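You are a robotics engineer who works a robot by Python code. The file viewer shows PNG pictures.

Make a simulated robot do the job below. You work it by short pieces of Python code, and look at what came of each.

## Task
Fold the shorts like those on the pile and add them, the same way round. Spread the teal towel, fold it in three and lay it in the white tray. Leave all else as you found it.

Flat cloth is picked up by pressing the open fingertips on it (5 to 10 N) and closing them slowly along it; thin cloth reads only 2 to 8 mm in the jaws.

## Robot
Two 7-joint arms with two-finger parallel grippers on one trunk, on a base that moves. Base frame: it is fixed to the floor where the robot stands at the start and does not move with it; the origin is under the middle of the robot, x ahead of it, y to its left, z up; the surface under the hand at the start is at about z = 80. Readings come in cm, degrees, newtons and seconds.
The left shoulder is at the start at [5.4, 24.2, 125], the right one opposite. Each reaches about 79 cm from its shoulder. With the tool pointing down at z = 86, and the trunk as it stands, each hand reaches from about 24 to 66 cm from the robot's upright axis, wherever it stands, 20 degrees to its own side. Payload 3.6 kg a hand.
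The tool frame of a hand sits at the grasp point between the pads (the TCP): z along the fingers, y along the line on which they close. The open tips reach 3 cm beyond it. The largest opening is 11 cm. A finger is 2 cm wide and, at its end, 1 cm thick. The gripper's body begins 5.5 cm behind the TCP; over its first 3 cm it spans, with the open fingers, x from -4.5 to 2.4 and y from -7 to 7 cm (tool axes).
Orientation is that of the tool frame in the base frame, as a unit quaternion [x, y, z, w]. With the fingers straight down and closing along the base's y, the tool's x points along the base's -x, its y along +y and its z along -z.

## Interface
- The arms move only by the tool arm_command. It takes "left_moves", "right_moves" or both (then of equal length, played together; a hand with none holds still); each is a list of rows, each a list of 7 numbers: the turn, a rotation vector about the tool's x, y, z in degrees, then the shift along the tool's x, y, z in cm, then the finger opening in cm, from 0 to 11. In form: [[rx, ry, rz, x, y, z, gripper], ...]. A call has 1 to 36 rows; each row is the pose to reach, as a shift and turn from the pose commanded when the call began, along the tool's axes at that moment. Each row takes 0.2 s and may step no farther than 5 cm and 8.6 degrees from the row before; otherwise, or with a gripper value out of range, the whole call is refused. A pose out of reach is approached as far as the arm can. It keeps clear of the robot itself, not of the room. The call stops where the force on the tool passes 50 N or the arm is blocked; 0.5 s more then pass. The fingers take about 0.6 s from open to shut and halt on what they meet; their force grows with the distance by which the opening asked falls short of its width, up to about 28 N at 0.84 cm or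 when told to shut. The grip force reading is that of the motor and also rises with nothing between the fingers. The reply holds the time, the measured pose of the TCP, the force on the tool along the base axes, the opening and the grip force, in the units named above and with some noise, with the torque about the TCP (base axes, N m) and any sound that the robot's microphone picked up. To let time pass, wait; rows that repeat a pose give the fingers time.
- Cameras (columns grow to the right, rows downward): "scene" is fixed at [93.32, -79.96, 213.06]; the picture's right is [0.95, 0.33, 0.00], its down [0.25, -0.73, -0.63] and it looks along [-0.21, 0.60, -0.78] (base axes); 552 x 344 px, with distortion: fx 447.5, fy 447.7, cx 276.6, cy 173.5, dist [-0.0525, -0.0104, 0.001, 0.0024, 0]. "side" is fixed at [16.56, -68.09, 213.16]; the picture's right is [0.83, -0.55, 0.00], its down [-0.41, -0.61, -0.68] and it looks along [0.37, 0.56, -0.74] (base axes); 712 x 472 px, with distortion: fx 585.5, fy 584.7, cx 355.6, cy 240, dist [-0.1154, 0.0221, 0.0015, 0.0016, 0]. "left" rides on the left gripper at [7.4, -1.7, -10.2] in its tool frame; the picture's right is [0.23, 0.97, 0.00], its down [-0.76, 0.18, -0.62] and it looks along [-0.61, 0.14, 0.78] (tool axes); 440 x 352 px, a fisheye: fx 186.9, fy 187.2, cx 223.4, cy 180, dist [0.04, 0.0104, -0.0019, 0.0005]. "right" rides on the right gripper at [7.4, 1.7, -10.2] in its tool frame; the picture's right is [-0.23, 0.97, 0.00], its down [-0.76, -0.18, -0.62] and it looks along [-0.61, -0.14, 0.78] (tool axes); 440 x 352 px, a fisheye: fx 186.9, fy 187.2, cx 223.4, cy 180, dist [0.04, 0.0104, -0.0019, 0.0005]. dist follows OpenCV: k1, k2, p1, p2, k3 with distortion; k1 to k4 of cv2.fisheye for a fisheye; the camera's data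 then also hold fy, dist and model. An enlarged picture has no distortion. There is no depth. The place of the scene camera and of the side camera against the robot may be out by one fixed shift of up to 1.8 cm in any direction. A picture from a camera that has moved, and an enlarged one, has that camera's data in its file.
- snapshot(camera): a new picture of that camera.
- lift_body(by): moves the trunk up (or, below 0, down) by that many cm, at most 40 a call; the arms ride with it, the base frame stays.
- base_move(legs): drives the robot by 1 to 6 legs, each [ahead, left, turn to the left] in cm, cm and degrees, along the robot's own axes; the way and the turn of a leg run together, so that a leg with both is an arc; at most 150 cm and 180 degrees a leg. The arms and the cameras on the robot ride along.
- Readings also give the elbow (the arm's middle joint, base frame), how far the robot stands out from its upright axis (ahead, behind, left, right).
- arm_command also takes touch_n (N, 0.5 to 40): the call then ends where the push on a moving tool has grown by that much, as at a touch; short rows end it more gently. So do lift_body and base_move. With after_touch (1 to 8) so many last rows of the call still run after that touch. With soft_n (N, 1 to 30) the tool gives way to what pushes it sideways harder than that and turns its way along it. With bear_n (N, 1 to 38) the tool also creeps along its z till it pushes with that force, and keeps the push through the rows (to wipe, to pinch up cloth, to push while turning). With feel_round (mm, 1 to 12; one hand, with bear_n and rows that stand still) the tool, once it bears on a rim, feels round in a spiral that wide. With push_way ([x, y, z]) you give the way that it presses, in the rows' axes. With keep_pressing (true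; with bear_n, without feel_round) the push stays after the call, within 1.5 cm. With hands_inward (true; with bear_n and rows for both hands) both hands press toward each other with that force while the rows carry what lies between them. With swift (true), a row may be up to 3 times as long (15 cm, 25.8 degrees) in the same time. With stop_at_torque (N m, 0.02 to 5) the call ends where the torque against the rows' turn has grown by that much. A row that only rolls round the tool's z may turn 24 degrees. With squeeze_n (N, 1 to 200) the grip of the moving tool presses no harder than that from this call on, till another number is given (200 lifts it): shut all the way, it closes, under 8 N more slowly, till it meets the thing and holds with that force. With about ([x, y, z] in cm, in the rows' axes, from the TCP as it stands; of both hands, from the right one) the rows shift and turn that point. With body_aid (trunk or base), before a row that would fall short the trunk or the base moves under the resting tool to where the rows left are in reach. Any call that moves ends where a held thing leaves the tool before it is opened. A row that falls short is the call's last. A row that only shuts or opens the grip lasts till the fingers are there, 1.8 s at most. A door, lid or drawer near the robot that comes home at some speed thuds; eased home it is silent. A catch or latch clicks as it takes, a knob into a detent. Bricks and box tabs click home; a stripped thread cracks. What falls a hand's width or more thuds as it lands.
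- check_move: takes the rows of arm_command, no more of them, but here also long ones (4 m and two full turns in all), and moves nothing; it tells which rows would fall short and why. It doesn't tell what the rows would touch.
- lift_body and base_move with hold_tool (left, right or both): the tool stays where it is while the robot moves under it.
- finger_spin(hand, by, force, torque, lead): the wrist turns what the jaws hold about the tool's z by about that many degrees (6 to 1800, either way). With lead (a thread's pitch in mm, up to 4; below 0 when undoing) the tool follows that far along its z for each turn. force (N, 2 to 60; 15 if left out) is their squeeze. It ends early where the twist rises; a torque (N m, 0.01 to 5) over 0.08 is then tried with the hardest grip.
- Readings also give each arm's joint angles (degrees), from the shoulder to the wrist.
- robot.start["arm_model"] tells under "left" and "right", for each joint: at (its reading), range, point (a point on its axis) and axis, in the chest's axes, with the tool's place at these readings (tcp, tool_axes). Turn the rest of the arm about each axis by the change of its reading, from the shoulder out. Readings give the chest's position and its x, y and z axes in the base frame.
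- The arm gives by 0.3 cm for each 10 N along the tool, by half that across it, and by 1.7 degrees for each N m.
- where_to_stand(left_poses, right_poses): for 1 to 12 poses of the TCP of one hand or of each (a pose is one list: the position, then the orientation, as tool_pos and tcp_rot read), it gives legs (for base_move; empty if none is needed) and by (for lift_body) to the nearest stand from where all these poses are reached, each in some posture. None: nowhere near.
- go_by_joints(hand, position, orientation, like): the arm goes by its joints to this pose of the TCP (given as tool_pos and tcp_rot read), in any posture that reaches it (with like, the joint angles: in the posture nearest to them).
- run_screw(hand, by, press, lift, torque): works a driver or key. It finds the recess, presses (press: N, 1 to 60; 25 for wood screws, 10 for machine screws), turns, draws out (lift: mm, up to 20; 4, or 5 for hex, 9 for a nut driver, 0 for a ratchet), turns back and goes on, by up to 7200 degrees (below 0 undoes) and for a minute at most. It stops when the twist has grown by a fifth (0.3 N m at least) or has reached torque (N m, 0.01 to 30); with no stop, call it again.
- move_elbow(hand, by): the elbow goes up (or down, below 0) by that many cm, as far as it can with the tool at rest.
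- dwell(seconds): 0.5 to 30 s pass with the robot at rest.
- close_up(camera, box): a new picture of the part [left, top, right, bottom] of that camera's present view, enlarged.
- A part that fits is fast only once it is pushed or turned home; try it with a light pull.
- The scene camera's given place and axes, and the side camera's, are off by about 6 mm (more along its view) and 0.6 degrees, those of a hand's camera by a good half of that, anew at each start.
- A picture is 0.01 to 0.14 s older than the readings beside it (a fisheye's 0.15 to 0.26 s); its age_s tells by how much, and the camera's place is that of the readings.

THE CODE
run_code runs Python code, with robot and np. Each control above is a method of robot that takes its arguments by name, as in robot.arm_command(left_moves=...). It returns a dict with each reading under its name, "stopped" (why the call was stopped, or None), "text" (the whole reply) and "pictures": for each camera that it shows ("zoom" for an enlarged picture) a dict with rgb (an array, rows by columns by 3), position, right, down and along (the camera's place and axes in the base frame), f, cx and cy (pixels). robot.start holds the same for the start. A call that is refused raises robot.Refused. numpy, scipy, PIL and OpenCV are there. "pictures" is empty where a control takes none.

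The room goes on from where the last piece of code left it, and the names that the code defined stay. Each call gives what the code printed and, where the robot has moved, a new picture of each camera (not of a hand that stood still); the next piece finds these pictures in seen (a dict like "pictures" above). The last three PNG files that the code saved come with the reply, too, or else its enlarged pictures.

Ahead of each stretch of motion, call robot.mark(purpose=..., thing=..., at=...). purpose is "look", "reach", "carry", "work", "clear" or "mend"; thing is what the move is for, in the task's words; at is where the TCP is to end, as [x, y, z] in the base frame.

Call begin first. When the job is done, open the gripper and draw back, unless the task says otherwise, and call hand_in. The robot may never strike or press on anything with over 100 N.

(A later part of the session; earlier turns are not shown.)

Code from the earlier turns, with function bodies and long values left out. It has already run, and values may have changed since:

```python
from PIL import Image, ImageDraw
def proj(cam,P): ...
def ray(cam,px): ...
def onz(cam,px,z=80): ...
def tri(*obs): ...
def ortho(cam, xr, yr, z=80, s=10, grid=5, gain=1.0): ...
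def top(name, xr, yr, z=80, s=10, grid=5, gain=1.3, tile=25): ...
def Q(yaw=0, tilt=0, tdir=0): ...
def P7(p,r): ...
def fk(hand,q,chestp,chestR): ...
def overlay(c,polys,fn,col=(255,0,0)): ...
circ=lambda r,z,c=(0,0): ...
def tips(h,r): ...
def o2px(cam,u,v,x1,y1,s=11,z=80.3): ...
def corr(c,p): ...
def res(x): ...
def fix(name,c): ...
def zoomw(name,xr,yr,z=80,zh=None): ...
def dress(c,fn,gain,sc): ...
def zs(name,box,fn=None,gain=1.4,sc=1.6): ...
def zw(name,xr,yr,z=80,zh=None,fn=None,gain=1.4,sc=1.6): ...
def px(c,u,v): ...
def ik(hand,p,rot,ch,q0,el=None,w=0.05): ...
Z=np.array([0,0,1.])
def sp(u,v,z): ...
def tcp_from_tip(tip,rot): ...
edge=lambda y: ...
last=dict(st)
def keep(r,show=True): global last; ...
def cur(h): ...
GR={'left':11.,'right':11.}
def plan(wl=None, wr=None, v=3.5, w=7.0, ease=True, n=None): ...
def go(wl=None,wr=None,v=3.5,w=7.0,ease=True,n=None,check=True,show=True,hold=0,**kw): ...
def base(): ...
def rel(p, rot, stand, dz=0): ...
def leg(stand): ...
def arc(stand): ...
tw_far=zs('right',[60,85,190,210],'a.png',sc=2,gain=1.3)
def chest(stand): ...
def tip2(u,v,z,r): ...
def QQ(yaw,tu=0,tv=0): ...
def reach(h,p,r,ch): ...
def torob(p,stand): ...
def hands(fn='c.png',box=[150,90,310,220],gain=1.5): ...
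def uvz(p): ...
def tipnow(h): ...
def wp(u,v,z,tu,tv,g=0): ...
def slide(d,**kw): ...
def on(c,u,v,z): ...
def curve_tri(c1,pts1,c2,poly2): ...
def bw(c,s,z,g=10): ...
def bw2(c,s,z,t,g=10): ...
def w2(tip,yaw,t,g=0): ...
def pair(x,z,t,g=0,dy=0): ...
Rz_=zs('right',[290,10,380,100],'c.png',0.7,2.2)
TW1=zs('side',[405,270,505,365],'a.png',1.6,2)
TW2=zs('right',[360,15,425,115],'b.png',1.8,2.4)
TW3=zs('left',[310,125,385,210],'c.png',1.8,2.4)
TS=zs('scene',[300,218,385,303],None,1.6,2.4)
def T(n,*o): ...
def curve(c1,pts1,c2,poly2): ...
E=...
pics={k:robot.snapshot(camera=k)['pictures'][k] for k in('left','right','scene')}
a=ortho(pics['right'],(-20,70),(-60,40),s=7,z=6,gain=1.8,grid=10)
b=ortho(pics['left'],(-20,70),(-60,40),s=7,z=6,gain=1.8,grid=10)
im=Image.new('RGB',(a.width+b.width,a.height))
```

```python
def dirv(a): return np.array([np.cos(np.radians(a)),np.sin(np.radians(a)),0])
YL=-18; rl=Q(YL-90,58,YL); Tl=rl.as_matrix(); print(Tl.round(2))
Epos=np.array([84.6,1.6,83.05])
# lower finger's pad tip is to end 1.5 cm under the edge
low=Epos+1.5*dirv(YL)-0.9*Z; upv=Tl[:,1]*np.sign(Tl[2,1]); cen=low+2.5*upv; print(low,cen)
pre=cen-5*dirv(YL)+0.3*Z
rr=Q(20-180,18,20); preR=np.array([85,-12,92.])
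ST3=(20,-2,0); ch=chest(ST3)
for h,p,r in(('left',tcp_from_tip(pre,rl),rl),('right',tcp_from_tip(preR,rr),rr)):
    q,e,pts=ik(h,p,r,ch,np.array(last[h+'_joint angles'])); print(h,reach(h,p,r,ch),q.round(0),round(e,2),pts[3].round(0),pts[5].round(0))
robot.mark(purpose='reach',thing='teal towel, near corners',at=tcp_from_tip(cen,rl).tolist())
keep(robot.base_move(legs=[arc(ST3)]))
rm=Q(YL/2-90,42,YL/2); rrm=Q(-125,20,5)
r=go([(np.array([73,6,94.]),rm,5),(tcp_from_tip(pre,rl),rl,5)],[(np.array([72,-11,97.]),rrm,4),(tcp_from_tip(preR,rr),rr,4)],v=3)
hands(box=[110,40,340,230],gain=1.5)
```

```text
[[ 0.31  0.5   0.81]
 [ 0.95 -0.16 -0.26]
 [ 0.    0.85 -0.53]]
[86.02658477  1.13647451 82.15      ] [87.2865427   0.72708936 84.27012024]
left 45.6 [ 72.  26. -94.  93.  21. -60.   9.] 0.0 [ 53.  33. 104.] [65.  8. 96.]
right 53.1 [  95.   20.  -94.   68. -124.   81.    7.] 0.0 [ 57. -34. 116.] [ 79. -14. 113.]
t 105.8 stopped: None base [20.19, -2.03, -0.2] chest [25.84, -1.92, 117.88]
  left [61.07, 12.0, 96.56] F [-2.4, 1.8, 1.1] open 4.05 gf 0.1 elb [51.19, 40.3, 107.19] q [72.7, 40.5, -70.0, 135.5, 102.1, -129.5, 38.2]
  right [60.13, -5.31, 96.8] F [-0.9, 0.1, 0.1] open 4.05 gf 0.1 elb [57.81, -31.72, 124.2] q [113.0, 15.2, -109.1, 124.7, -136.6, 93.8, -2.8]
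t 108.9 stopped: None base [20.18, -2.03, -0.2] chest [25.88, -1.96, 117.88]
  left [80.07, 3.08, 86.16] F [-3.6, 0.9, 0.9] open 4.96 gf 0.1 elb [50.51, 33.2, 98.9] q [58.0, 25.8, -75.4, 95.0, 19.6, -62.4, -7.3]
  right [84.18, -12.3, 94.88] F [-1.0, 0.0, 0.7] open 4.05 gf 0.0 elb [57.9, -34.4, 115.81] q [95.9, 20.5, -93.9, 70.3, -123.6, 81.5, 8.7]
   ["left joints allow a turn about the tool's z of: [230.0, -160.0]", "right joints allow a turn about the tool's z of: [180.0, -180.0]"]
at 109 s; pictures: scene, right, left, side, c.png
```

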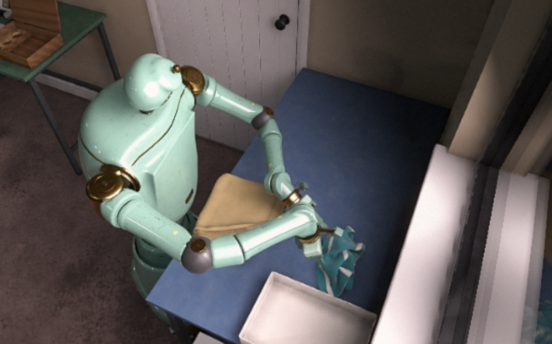

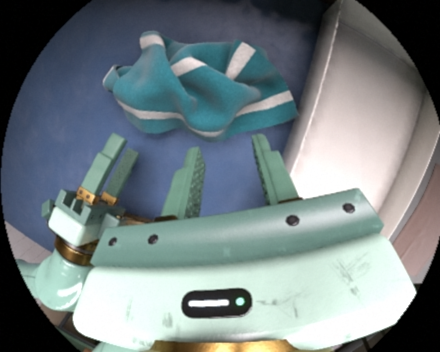

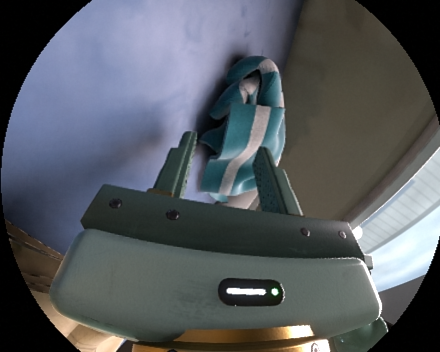

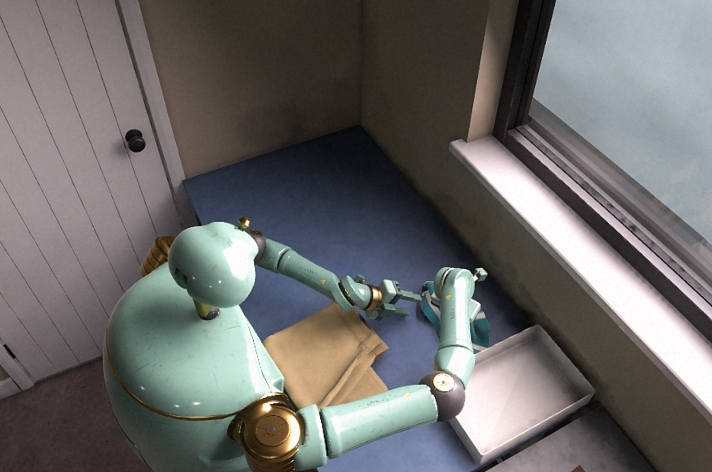

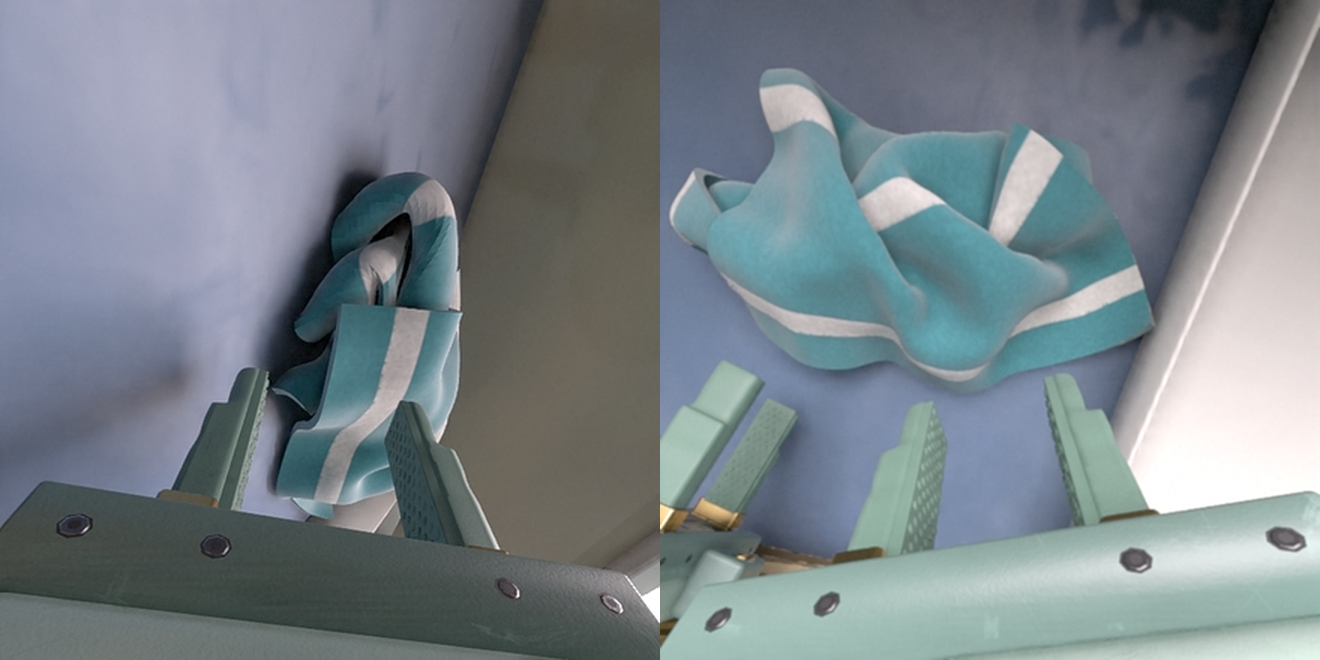

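```python
Lz_=zs('left',[175,75,295,195],None,1.7,2.4); Rz_=zs('right',[90,20,310,160],None,1.5,2.6)
def tipbox(tip,rot,o):
    Tm=rot.as_matrix(); return [[tip+Tm@np.array([a,s*(o/2+b),0]) for a,b in((-1,0),(1,0),(1,1),(-1,1),(-1,0))] for s in(-1,1)]
overlay(Lz_,tipbox(cen,rl,5)+tipbox(tipnow('left'),cur('left')[1],5)+[[Epos],[[86.2,3.9,82.5]],[[84.1,0.9,83.2]]],'a.png')
overlay(Rz_,tipbox(cen,rl,5)+tipbox(tipnow('left'),cur('left')[1],5)+[[Epos],[[86.2,3.9,82.5]],[[84.1,0.9,83.2]],[[89.3,-19.5,82.1]]],'b.png')
```

```text
at 109 s; pictures: a.png, b.png
```

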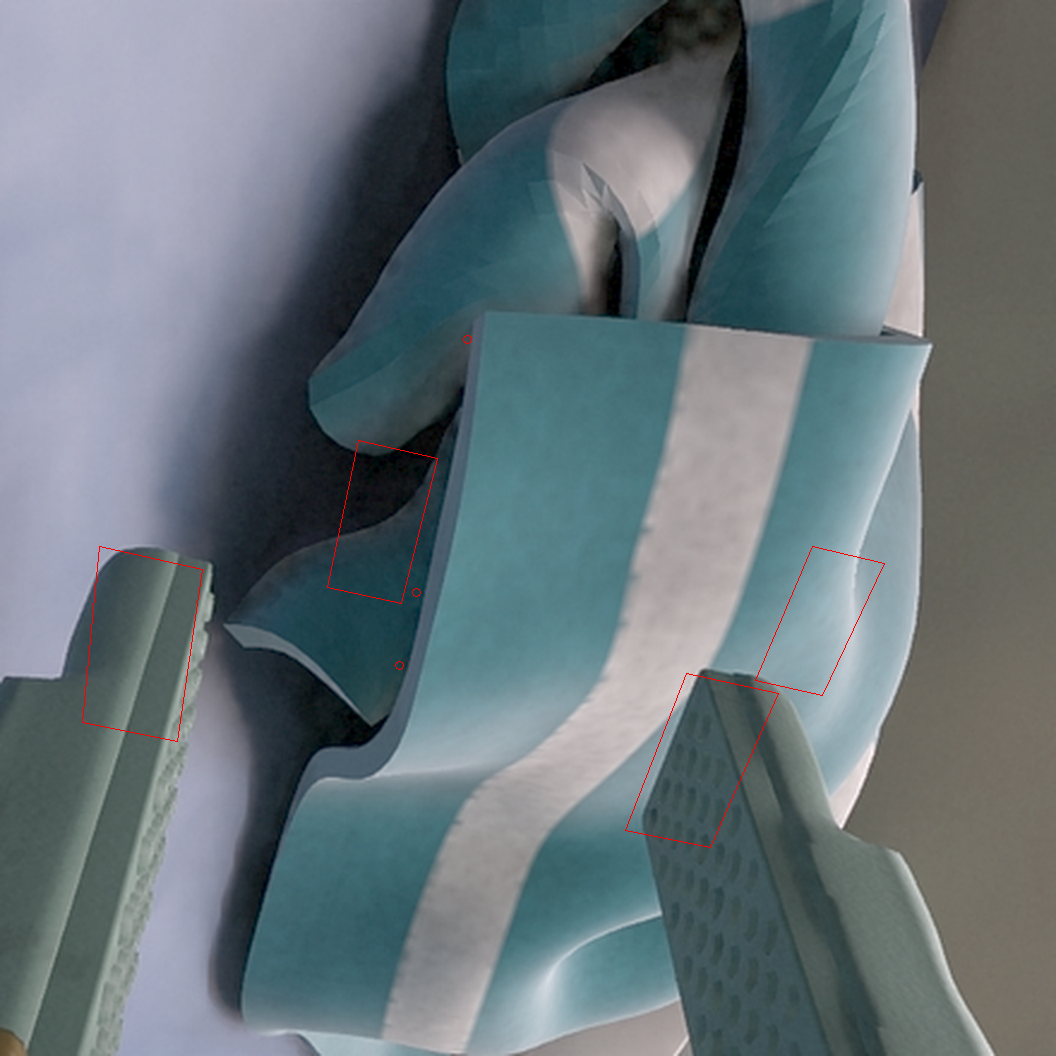

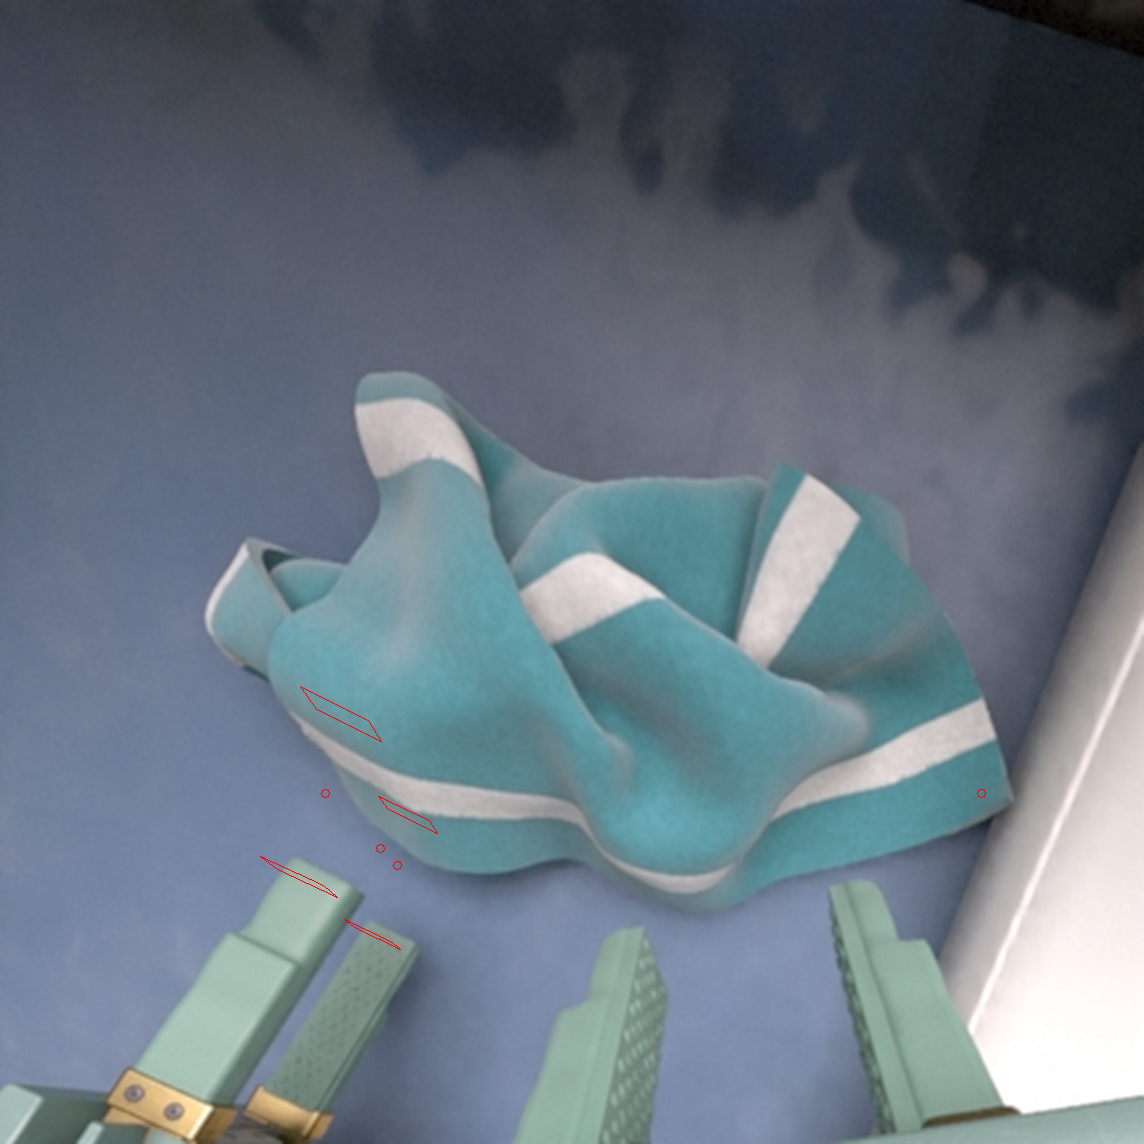

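```python
cen2=cen+np.array([0.3,0.5,0.1])
robot.mark(purpose='reach',thing='teal towel, left near corner',at=tcp_from_tip(cen2,rl).tolist())
r=go([(tcp_from_tip(cen2-2.5*dirv(YL)-0.05*Z,rl),rl,5),(tcp_from_tip(cen2,rl),rl,5)],None,v=1.2)
Lz_=zs('left',[165,65,305,205],'a.png',1.8,2.4); Rz_=zs('right',[90,50,210,170],'b.png',1.5,2)
```

```text
t 110.6 stopped: None base [20.18, -2.03, -0.2] chest [25.88, -1.95, 117.88]
  left [85.19, 1.96, 85.92] F [-3.7, 1.1, 0.8] open 4.96 gf 0.0 elb [52.79, 29.9, 100.29] q [62.8, 19.6, -76.1, 80.5, 21.7, -54.1, -12.8]
  right [84.17, -12.3, 94.88] F [-1.1, 0.2, 0.9] open 4.05 gf 0.0 elb [57.9, -34.4, 115.81] q [95.9, 20.6, -93.9, 70.5, -123.7, 81.5, 8.8]
   ["left joints allow a turn about the tool's z of: [230.0, -160.0]"]
at 111 s; pictures: scene, left, side, a.png, b.png
```

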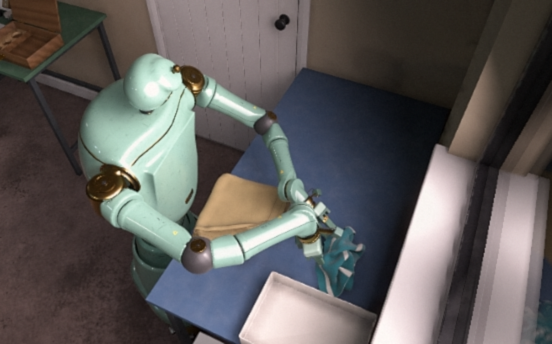

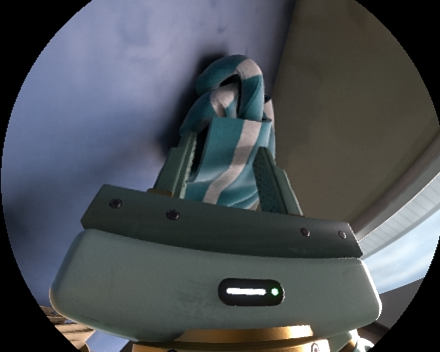

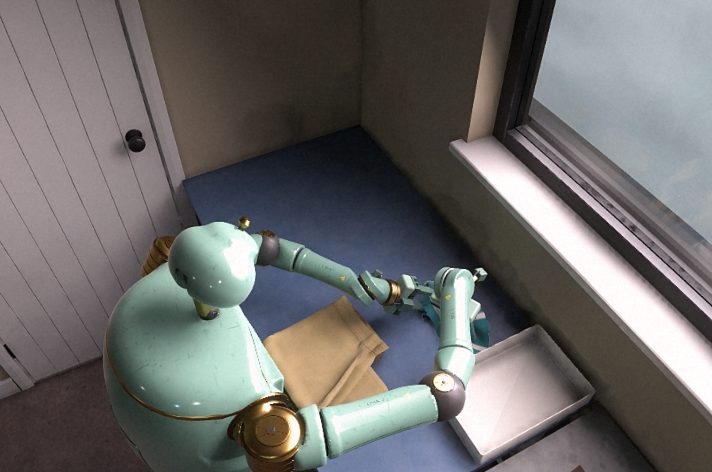

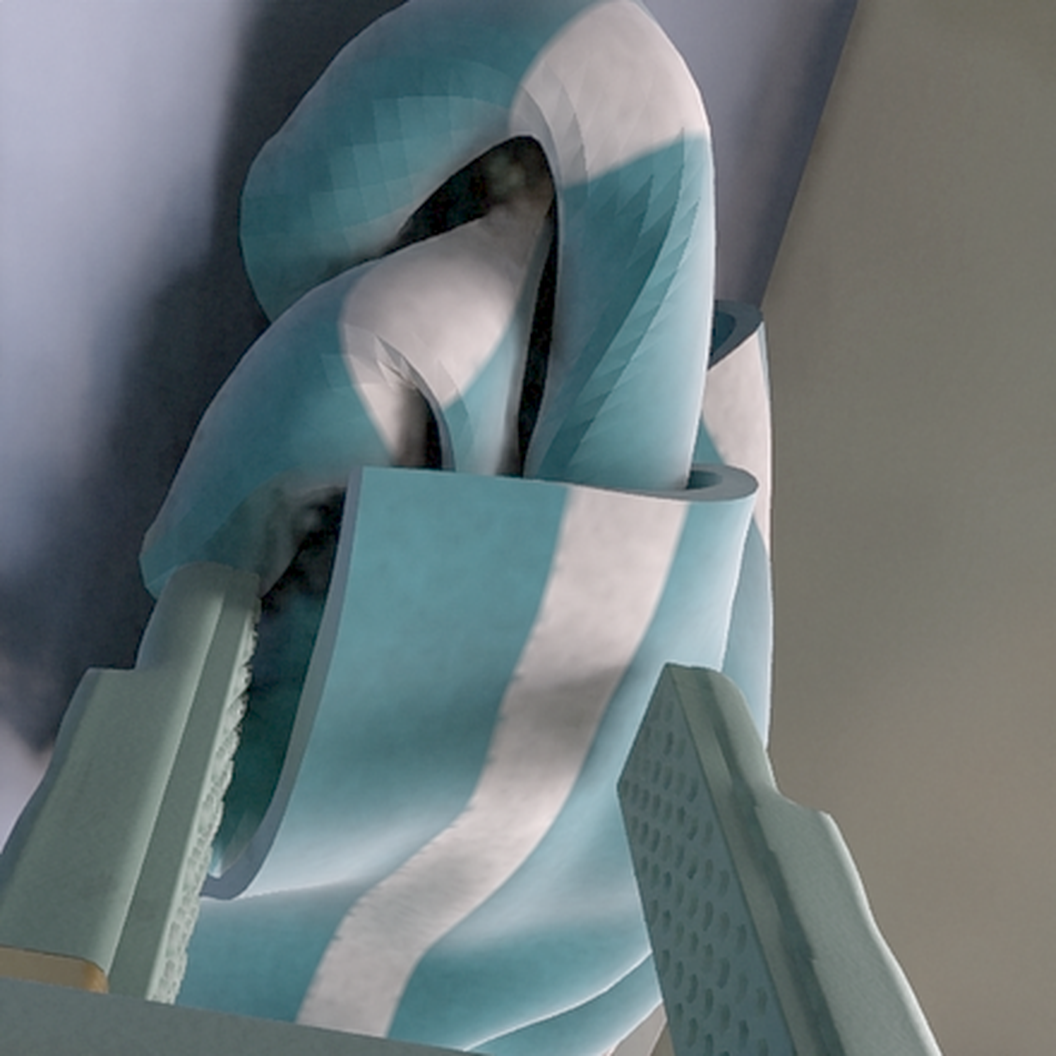

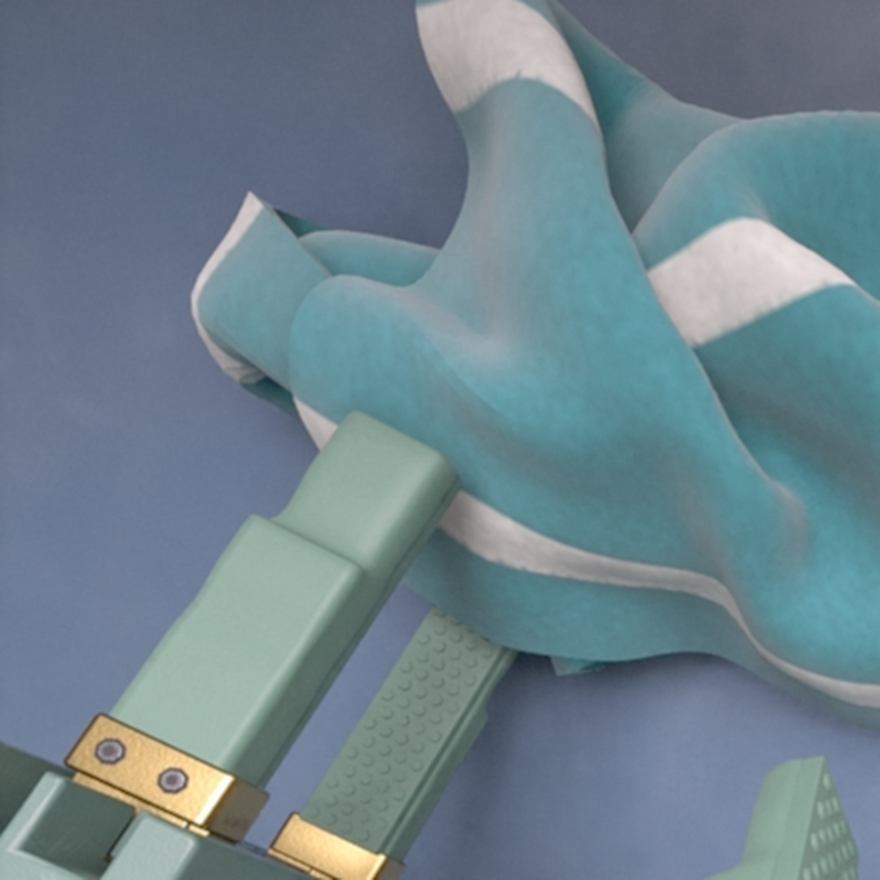

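```python
rows=[[0,0,0,0,0,-0.4*min(1,(i+1)/4),g] for i,g in enumerate((4,3,2,1,0,0,0))]
keep(robot.arm_command(left_moves=rows)); GR['left']=0
Lz_=zs('left',[165,65,305,205],'a.png',1.8,2)
if 0.1<last['left_opening']<0.55:
    t0=tipnow('left'); r1=Q(-8-90,55,-8)
    robot.mark(purpose='work',thing='teal towel: draw the near edge out',at=tcp_from_tip(t0+[-4,8,2],r1).tolist())
    go([(tcp_from_tip(t0+[-1.5,1,1.5],rl),rl,0),(tcp_from_tip(t0+[-4,8,2],r1),r1,0)],None,v=1.6)
    Rz_=zs('right',[40,10,330,200],'b.png',1.5,2.4)
```

```text
t 112.5 stopped: None base [20.18, -2.03, -0.2] chest [25.88, -1.95, 117.88]
  left [84.94, 2.11, 86.15] F [-2.9, 1.7, 0.9] open 0.54 gf 19.2 elb [52.71, 30.19, 100.3] q [62.7, 20.1, -75.9, 81.7, 22.2, -55.0, -12.7]
  right [84.16, -12.3, 94.88] F [-0.9, 0.0, 0.6] open 4.05 gf 0.0 elb [57.9, -34.4, 115.81] q [95.9, 20.6, -93.9, 70.5, -123.7, 81.5, 8.8]
   ["left joints allow a turn about the tool's z of: [230.0, -160.0]"]
t 114.6 stopped: None base [20.18, -2.03, -0.2] chest [25.87, -1.94, 117.91]
  left [80.88, 9.66, 88.25] F [-3.2, 0.5, 0.8] open 0.54 gf 19.0 elb [49.8, 36.2, 100.21] q [58.6, 31.7, -71.1, 99.8, 27.9, -73.0, -3.1]
  right [84.16, -12.3, 94.87] F [-0.8, 0.3, 0.5] open 4.05 gf 0.0 elb [57.9, -34.4, 115.81] q [95.9, 20.5, -93.9, 70.4, -123.7, 81.4, 8.8]
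   ["left joints allow a turn about the tool's z of: [230.0, -180.0]"]
at 115 s; pictures: scene, left, side, a.png, b.png
```

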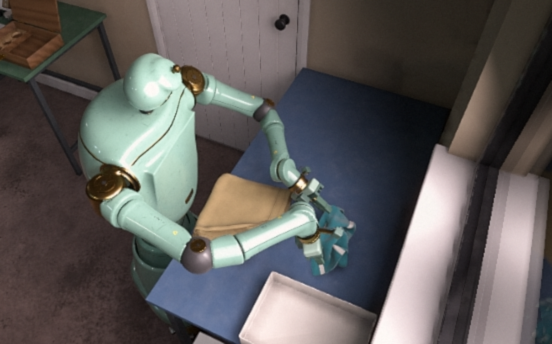

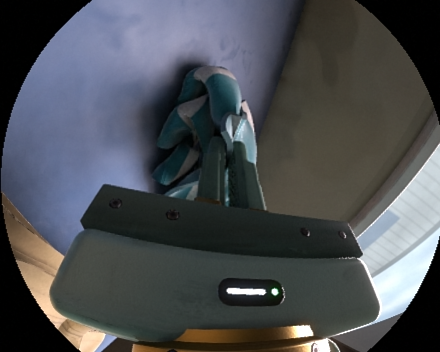

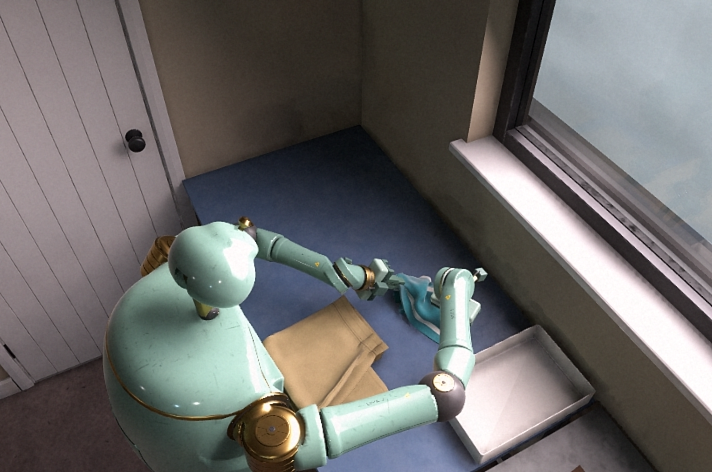

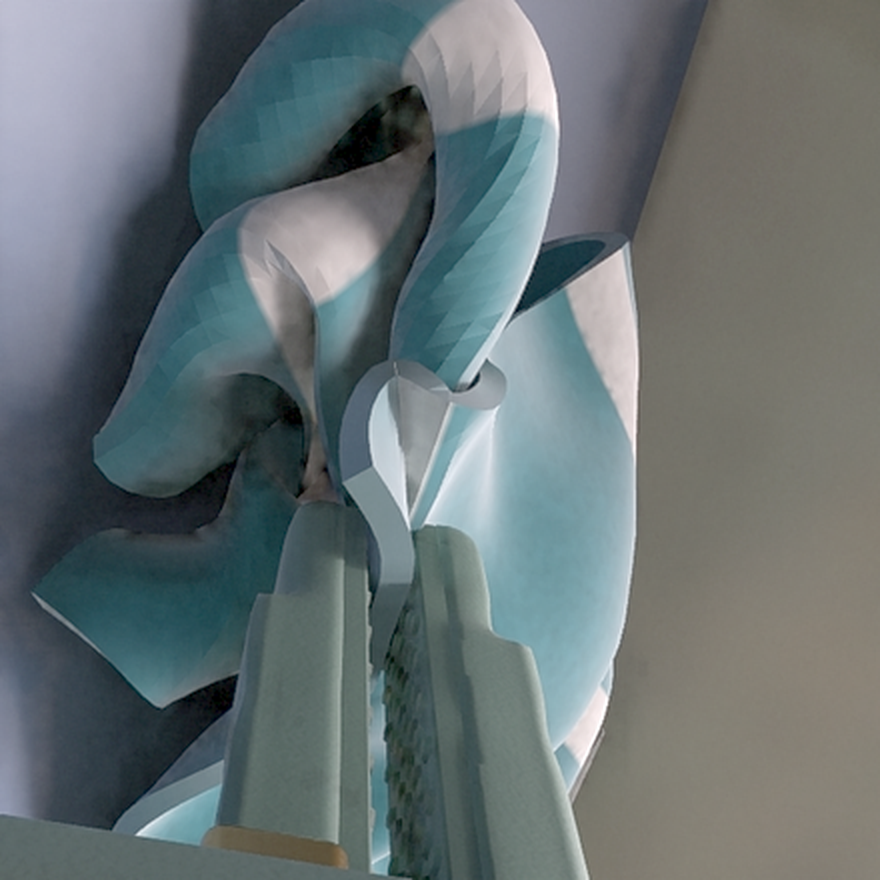

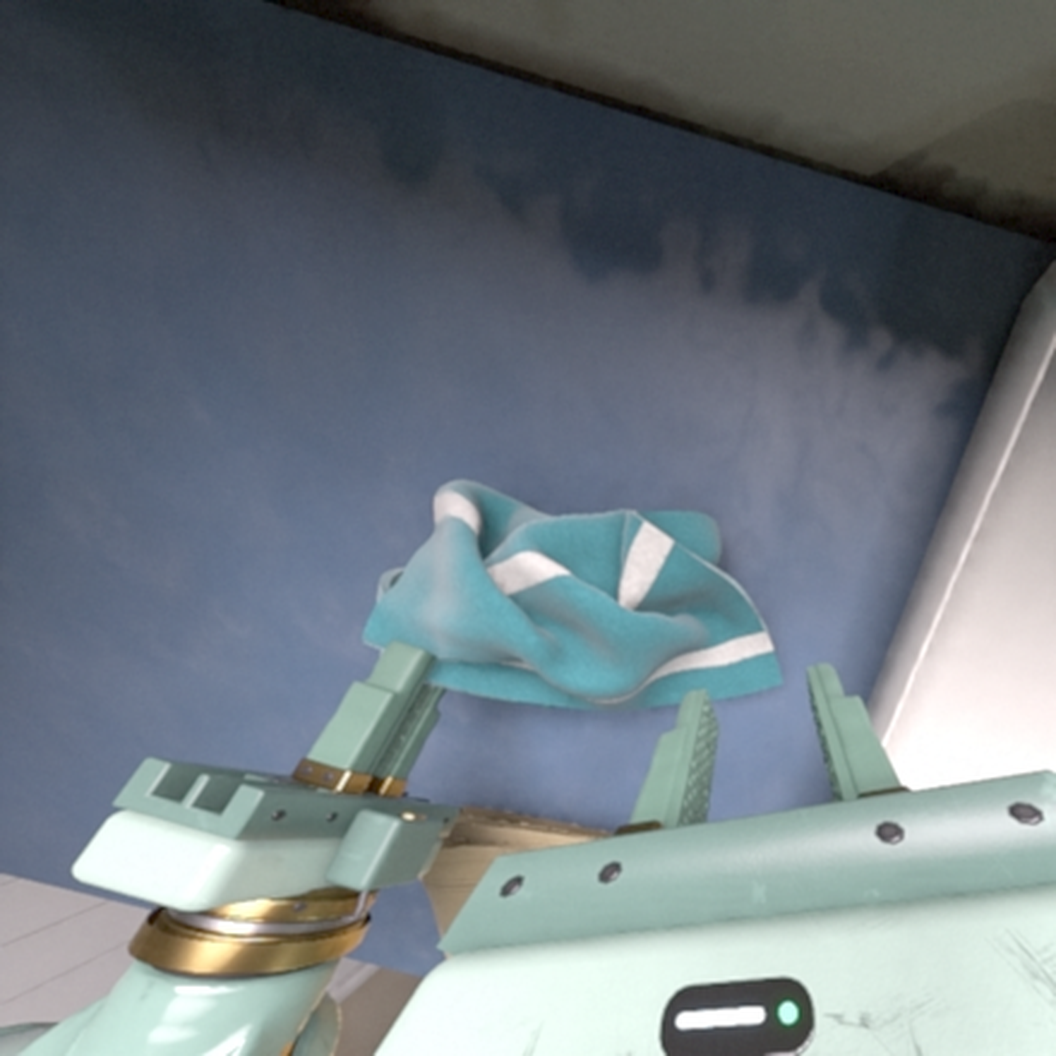

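```python
Rz_=zs('right',[175,70,275,165],'a.png',1.5,2.4); TS=zs('scene',[295,225,365,290],'b.png',1.6,2); A=zs('side',[400,275,490,360],'c.png',1.6,1.5)
```

```text
at 115 s; pictures: a.png, b.png, c.png
```

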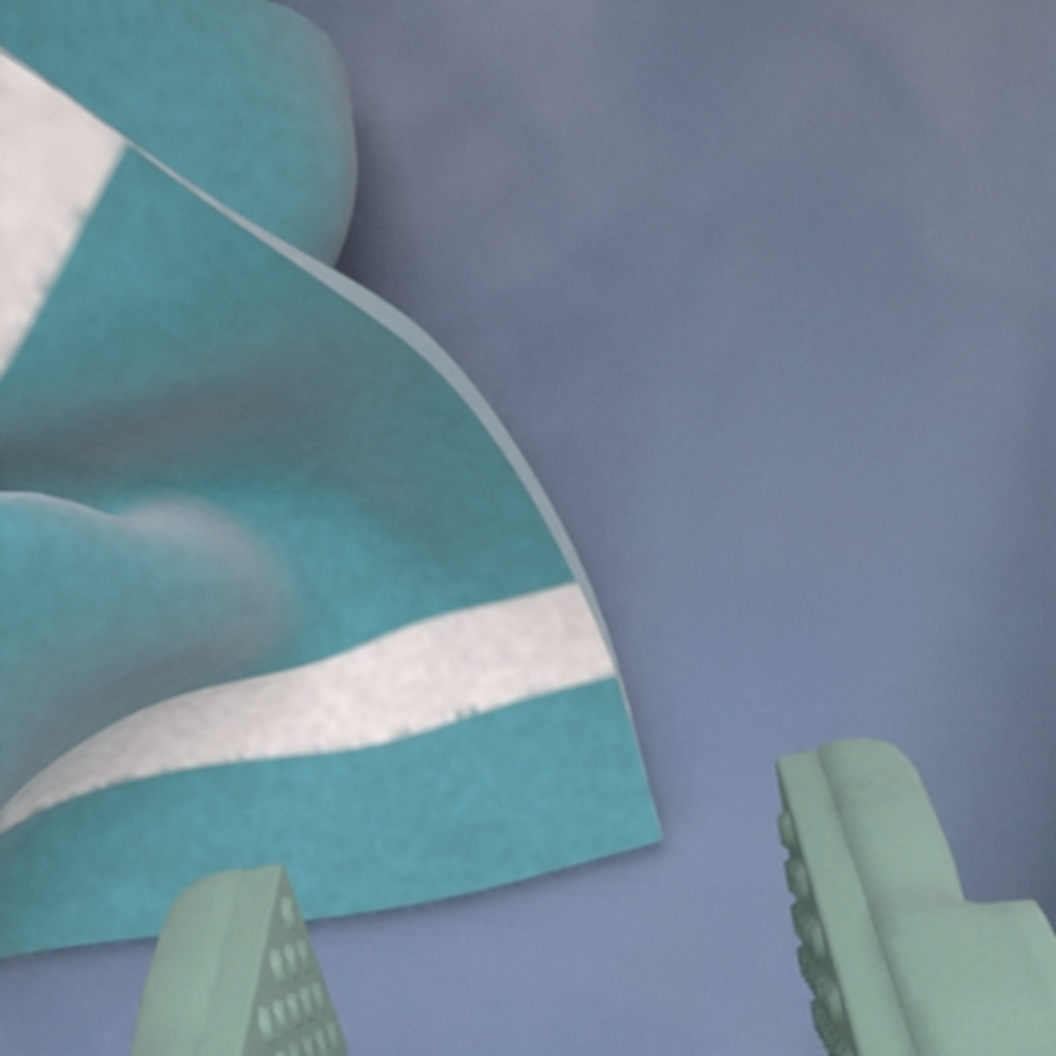

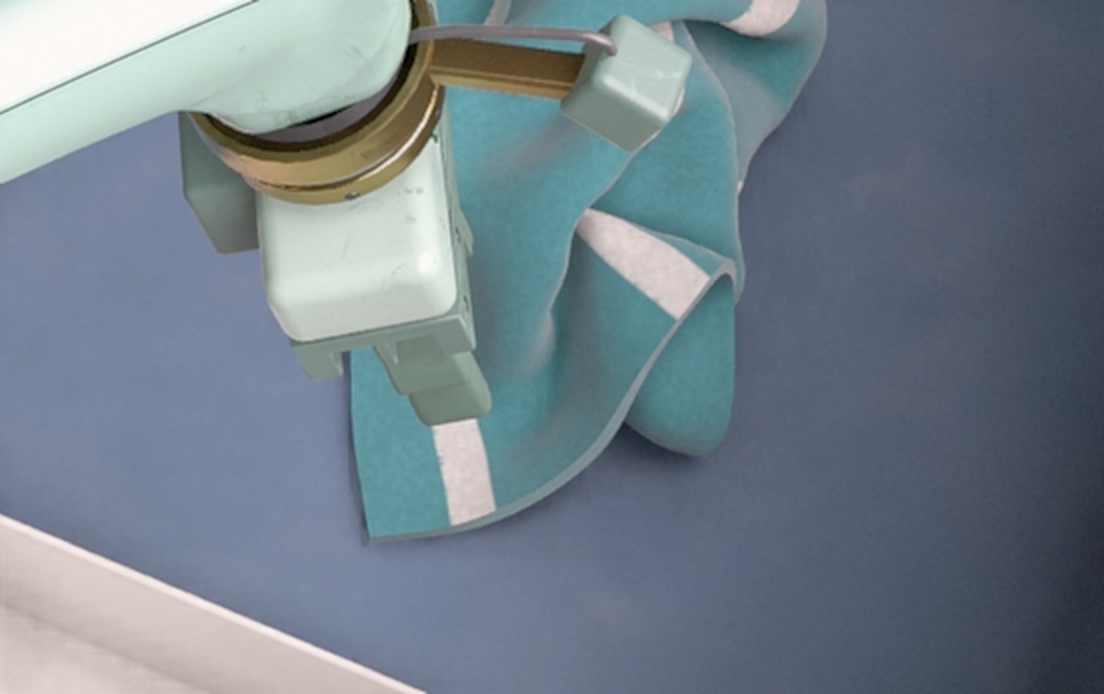

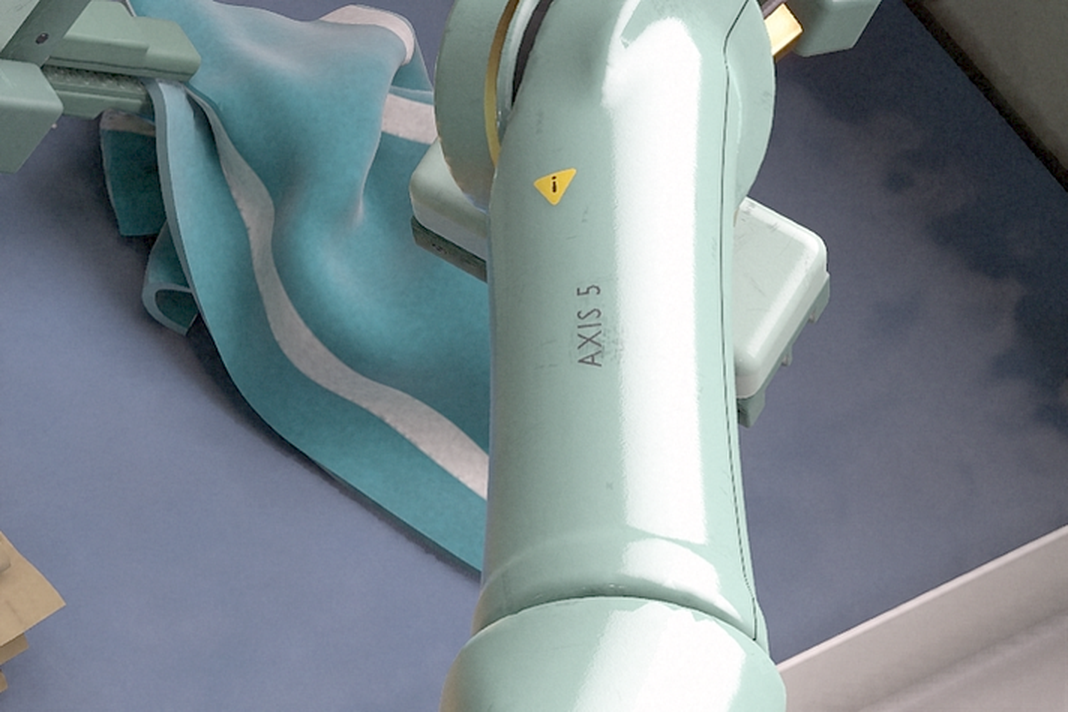

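```python
c2=on(Rz_,660,842,80.6); e2=on(Rz_,300,920,80.6); s2=on(Rz_,578,583,80.6); print(c2,e2,s2,on(TS,370,540,80.6))
e=(e2-c2)/np.linalg.norm(e2-c2); m=np.array([e[1],-e[0],0]); YR=np.degrees(np.arctan2(m[1],m[0])); print(e,m,YR)
rr=Q(YR-180,15,YR)
tp=c2+(0.6+2.0)*e+2.2*m
robot.mark(purpose='reach',thing='teal towel, right near corner',at=tcp_from_tip(tp,rr).tolist())
r=go(None,[(tcp_from_tip(tp+4*Z,rr),rr,4),(tcp_from_tip(tp+0.55*Z,rr),rr,4)],v=2.2)
rows=[[0,0,0,0,0,0,4]]*7
keep(robot.arm_command(right_moves=rows,bear_n=8.5))
zs('right',[150,80,310,220],'a.png',1.5,1.6);
```

```text
[ 83.79563667 -13.54022363  80.6       ] [81.80395664 -8.25124088 80.6       ] [ 87.25916817 -11.78755164  80.6       ] [ 83.87402649 -12.8925872   80.6       ]
[-0.35241245  0.93584479  0.        ] [0.93584479 0.35241245 0.        ] 20.634942573558245
t 116.8 stopped: None base [20.18, -2.03, -0.2] chest [25.87, -1.95, 117.91]
  left [80.89, 9.64, 88.25] F [-3.4, 0.4, 0.8] open 0.54 gf 19.3 elb [49.8, 36.2, 100.21] q [58.6, 31.6, -71.1, 99.8, 27.9, -73.1, -3.1]
  right [84.24, -10.64, 84.01] F [-0.8, 0.1, 0.2] open 4.05 gf 0.1 elb [57.8, -30.0, 109.91] q [85.0, 12.3, -95.4, 55.9, -124.1, 72.9, 6.7]
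   ["right joints allow a turn about the tool's z of: [180.0, -180.0]"]
t 118.3 stopped: None base [20.18, -2.03, -0.2] chest [25.78, -1.94, 117.91]
  left [80.83, 9.63, 88.28] F [-3.5, 0.3, 0.3] open 0.54 gf 18.9 elb [49.8, 36.2, 100.21] q [58.6, 31.6, -71.1, 99.8, 27.9, -73.0, -3.1]
  right [84.4, -10.56, 83.43] F [-2.2, -0.6, 8.2] open 4.05 gf 0.1 elb [57.81, -29.49, 109.53] q [84.3, 11.4, -95.2, 53.8, -123.7, 72.1, 5.8]
   ["right joints allow a turn about the tool's z of: [180.0, -180.0]"]
at 118 s; pictures: scene, right, side, a.png
```

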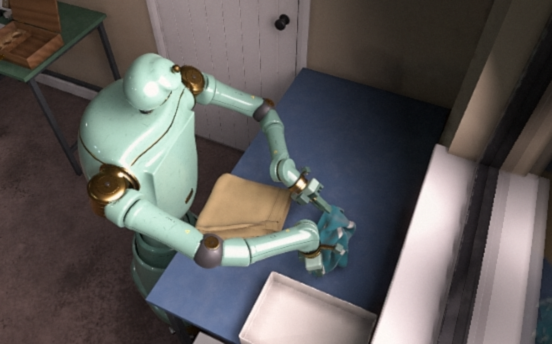

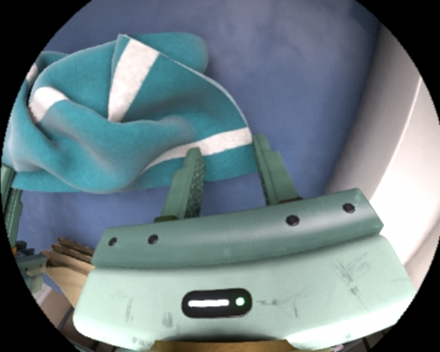

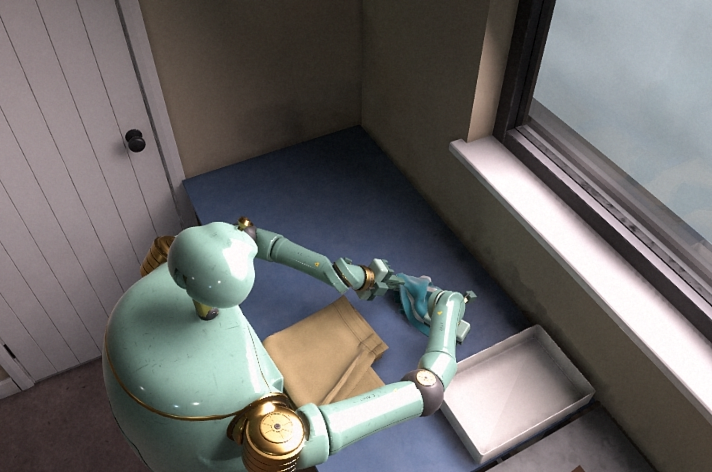

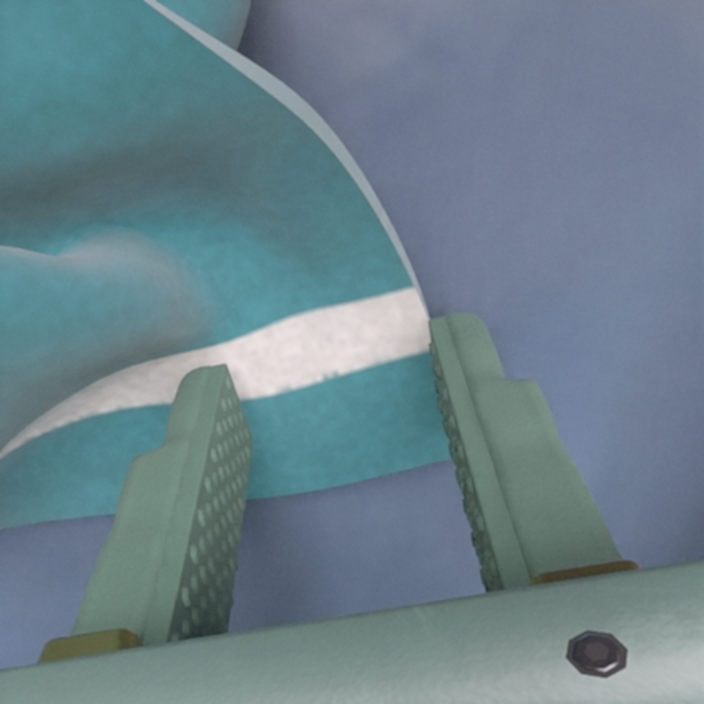

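```python
n=10
rows=[[0,0,0,0,-0.8*min(1,(i+1)/n),0,max(0,4*(1-(i+1)/n))] for i in range(n+2)]
keep(robot.arm_command(right_moves=rows,bear_n=8.5)); GR['right']=0
zs('right',[150,80,310,220],'a.png',1.5,1.6); zs('scene',[295,225,365,290],'b.png',1.6,1.6);
```

```text
t 123.1 stopped: None base [20.18, -2.03, -0.2] chest [25.8, -1.94, 117.9]
  left [80.84, 9.64, 88.28] F [-2.7, 1.0, 1.0] open 0.54 gf 19.1 elb [49.8, 36.2, 100.21] q [58.6, 31.6, -71.1, 99.8, 27.9, -73.0, -3.1]
  right [84.24, -9.84, 83.42] F [0.1, -1.0, 7.9] open 0.41 gf 28.3 elb [57.8, -29.09, 109.49] q [84.3, 10.6, -95.4, 53.9, -124.3, 72.2, 7.0]
   ["right joints allow a turn about the tool's z of: [180.0, -180.0]"]
at 123 s; pictures: scene, right, side, a.png, b.png
```

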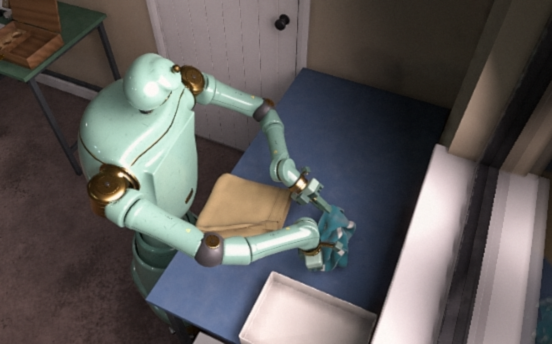

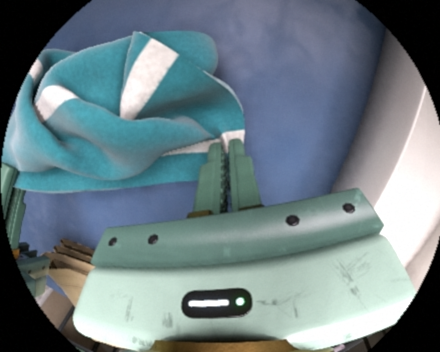

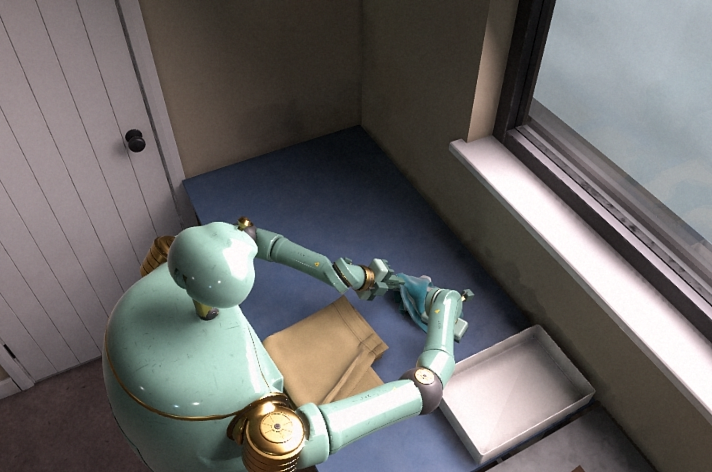

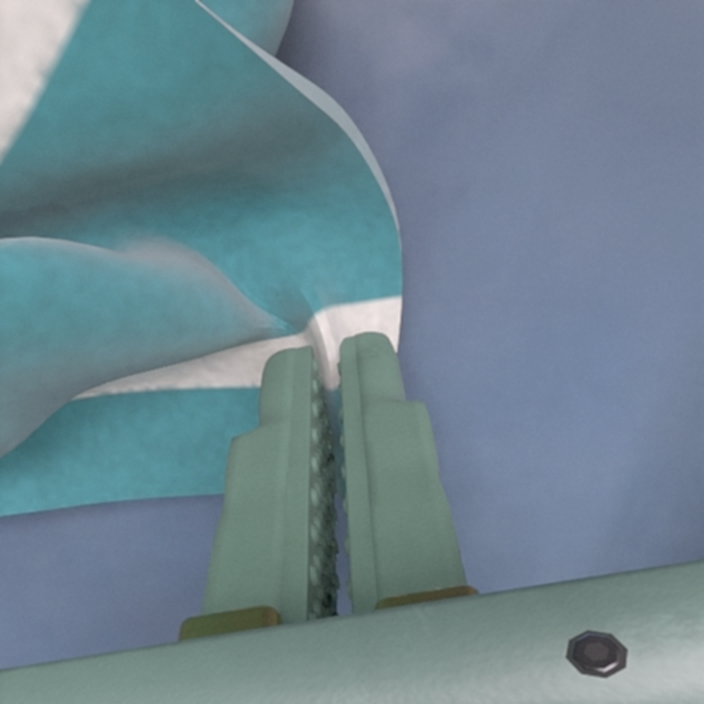

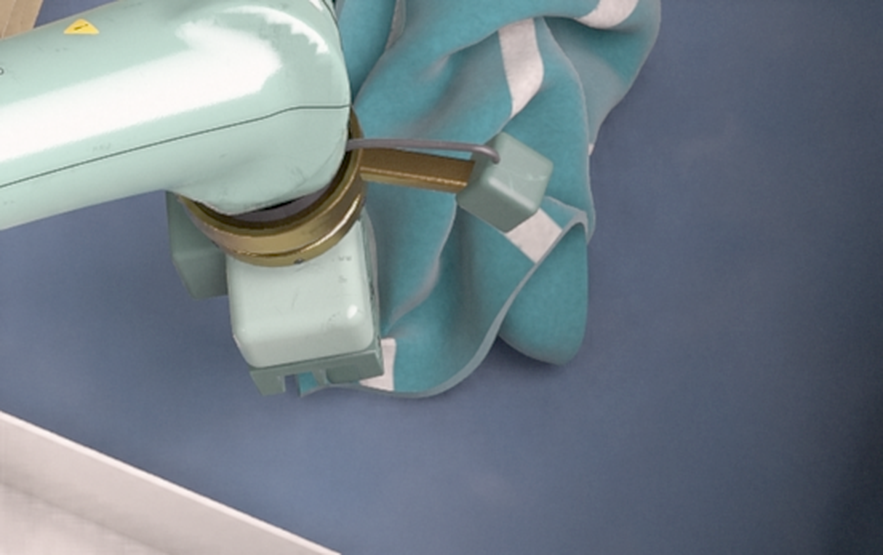

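```python
def tw(mid,yaw,d,tl_,tr_,gl=0,gr=0,dzr=0):
    # towel edge held at `mid`; the sheet trails toward compass direction yaw
    mid=np.array(mid,float); s=dirv(yaw+90)
    a=Q(yaw-90,tl_,yaw); b=Q(yaw-180,tr_,yaw)
    return (tcp_from_tip(mid+s*d/2,a),a,gl),(tcp_from_tip(mid-s*d/2+dzr*Z,b),b,gr)
print(tipnow('left'),tipnow('right'))
P=[tw([84,0,91],8,19.6,52,15,dzr=-2),tw([85,-0.5,108],20,20,45,25),tw([85.5,-1.5,131],33,20.3,45,40)]
robot.mark(purpose='work',thing='teal towel: lift it by two corners to spread it',at=P[-1][0][0].tolist())
r=go([p[0] for p in P],[p[1] for p in P],v=2.6,w=5)
zs('scene',[270,110,430,300],'a.png',1.5,2.6); zs('side',[360,130,560,370],'b.png',1.5,1.7);
```

```text
[83.2752057   9.297154   86.56179459] [84.98190155 -9.56176815 80.52652991]
t 129.9 stopped: None base [20.18, -2.03, -0.2] chest [25.9, -1.95, 117.78]
  left [78.16, 5.81, 133.1] F [-2.4, 0.3, 0.2] open 0.51 gf 18.1 elb [52.3, 21.71, 137.2] q [138.2, 4.6, -94.6, 63.9, 128.1, -132.6, 41.6]
  right [89.55, -10.8, 132.87] F [-0.8, 0.2, 0.7] open 0.37 gf 29.0 elb [54.61, -22.31, 133.11] q [129.1, -1.9, -88.8, 13.6, -101.7, 96.6, -43.3]
   ["left joints allow a turn about the tool's z of: [230.0, -160.0]", "right joints allow a turn about the tool's z of: [220.0, -130.0]"]
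at 131 s; pictures: scene, right, left, side, a.png, b.png
```

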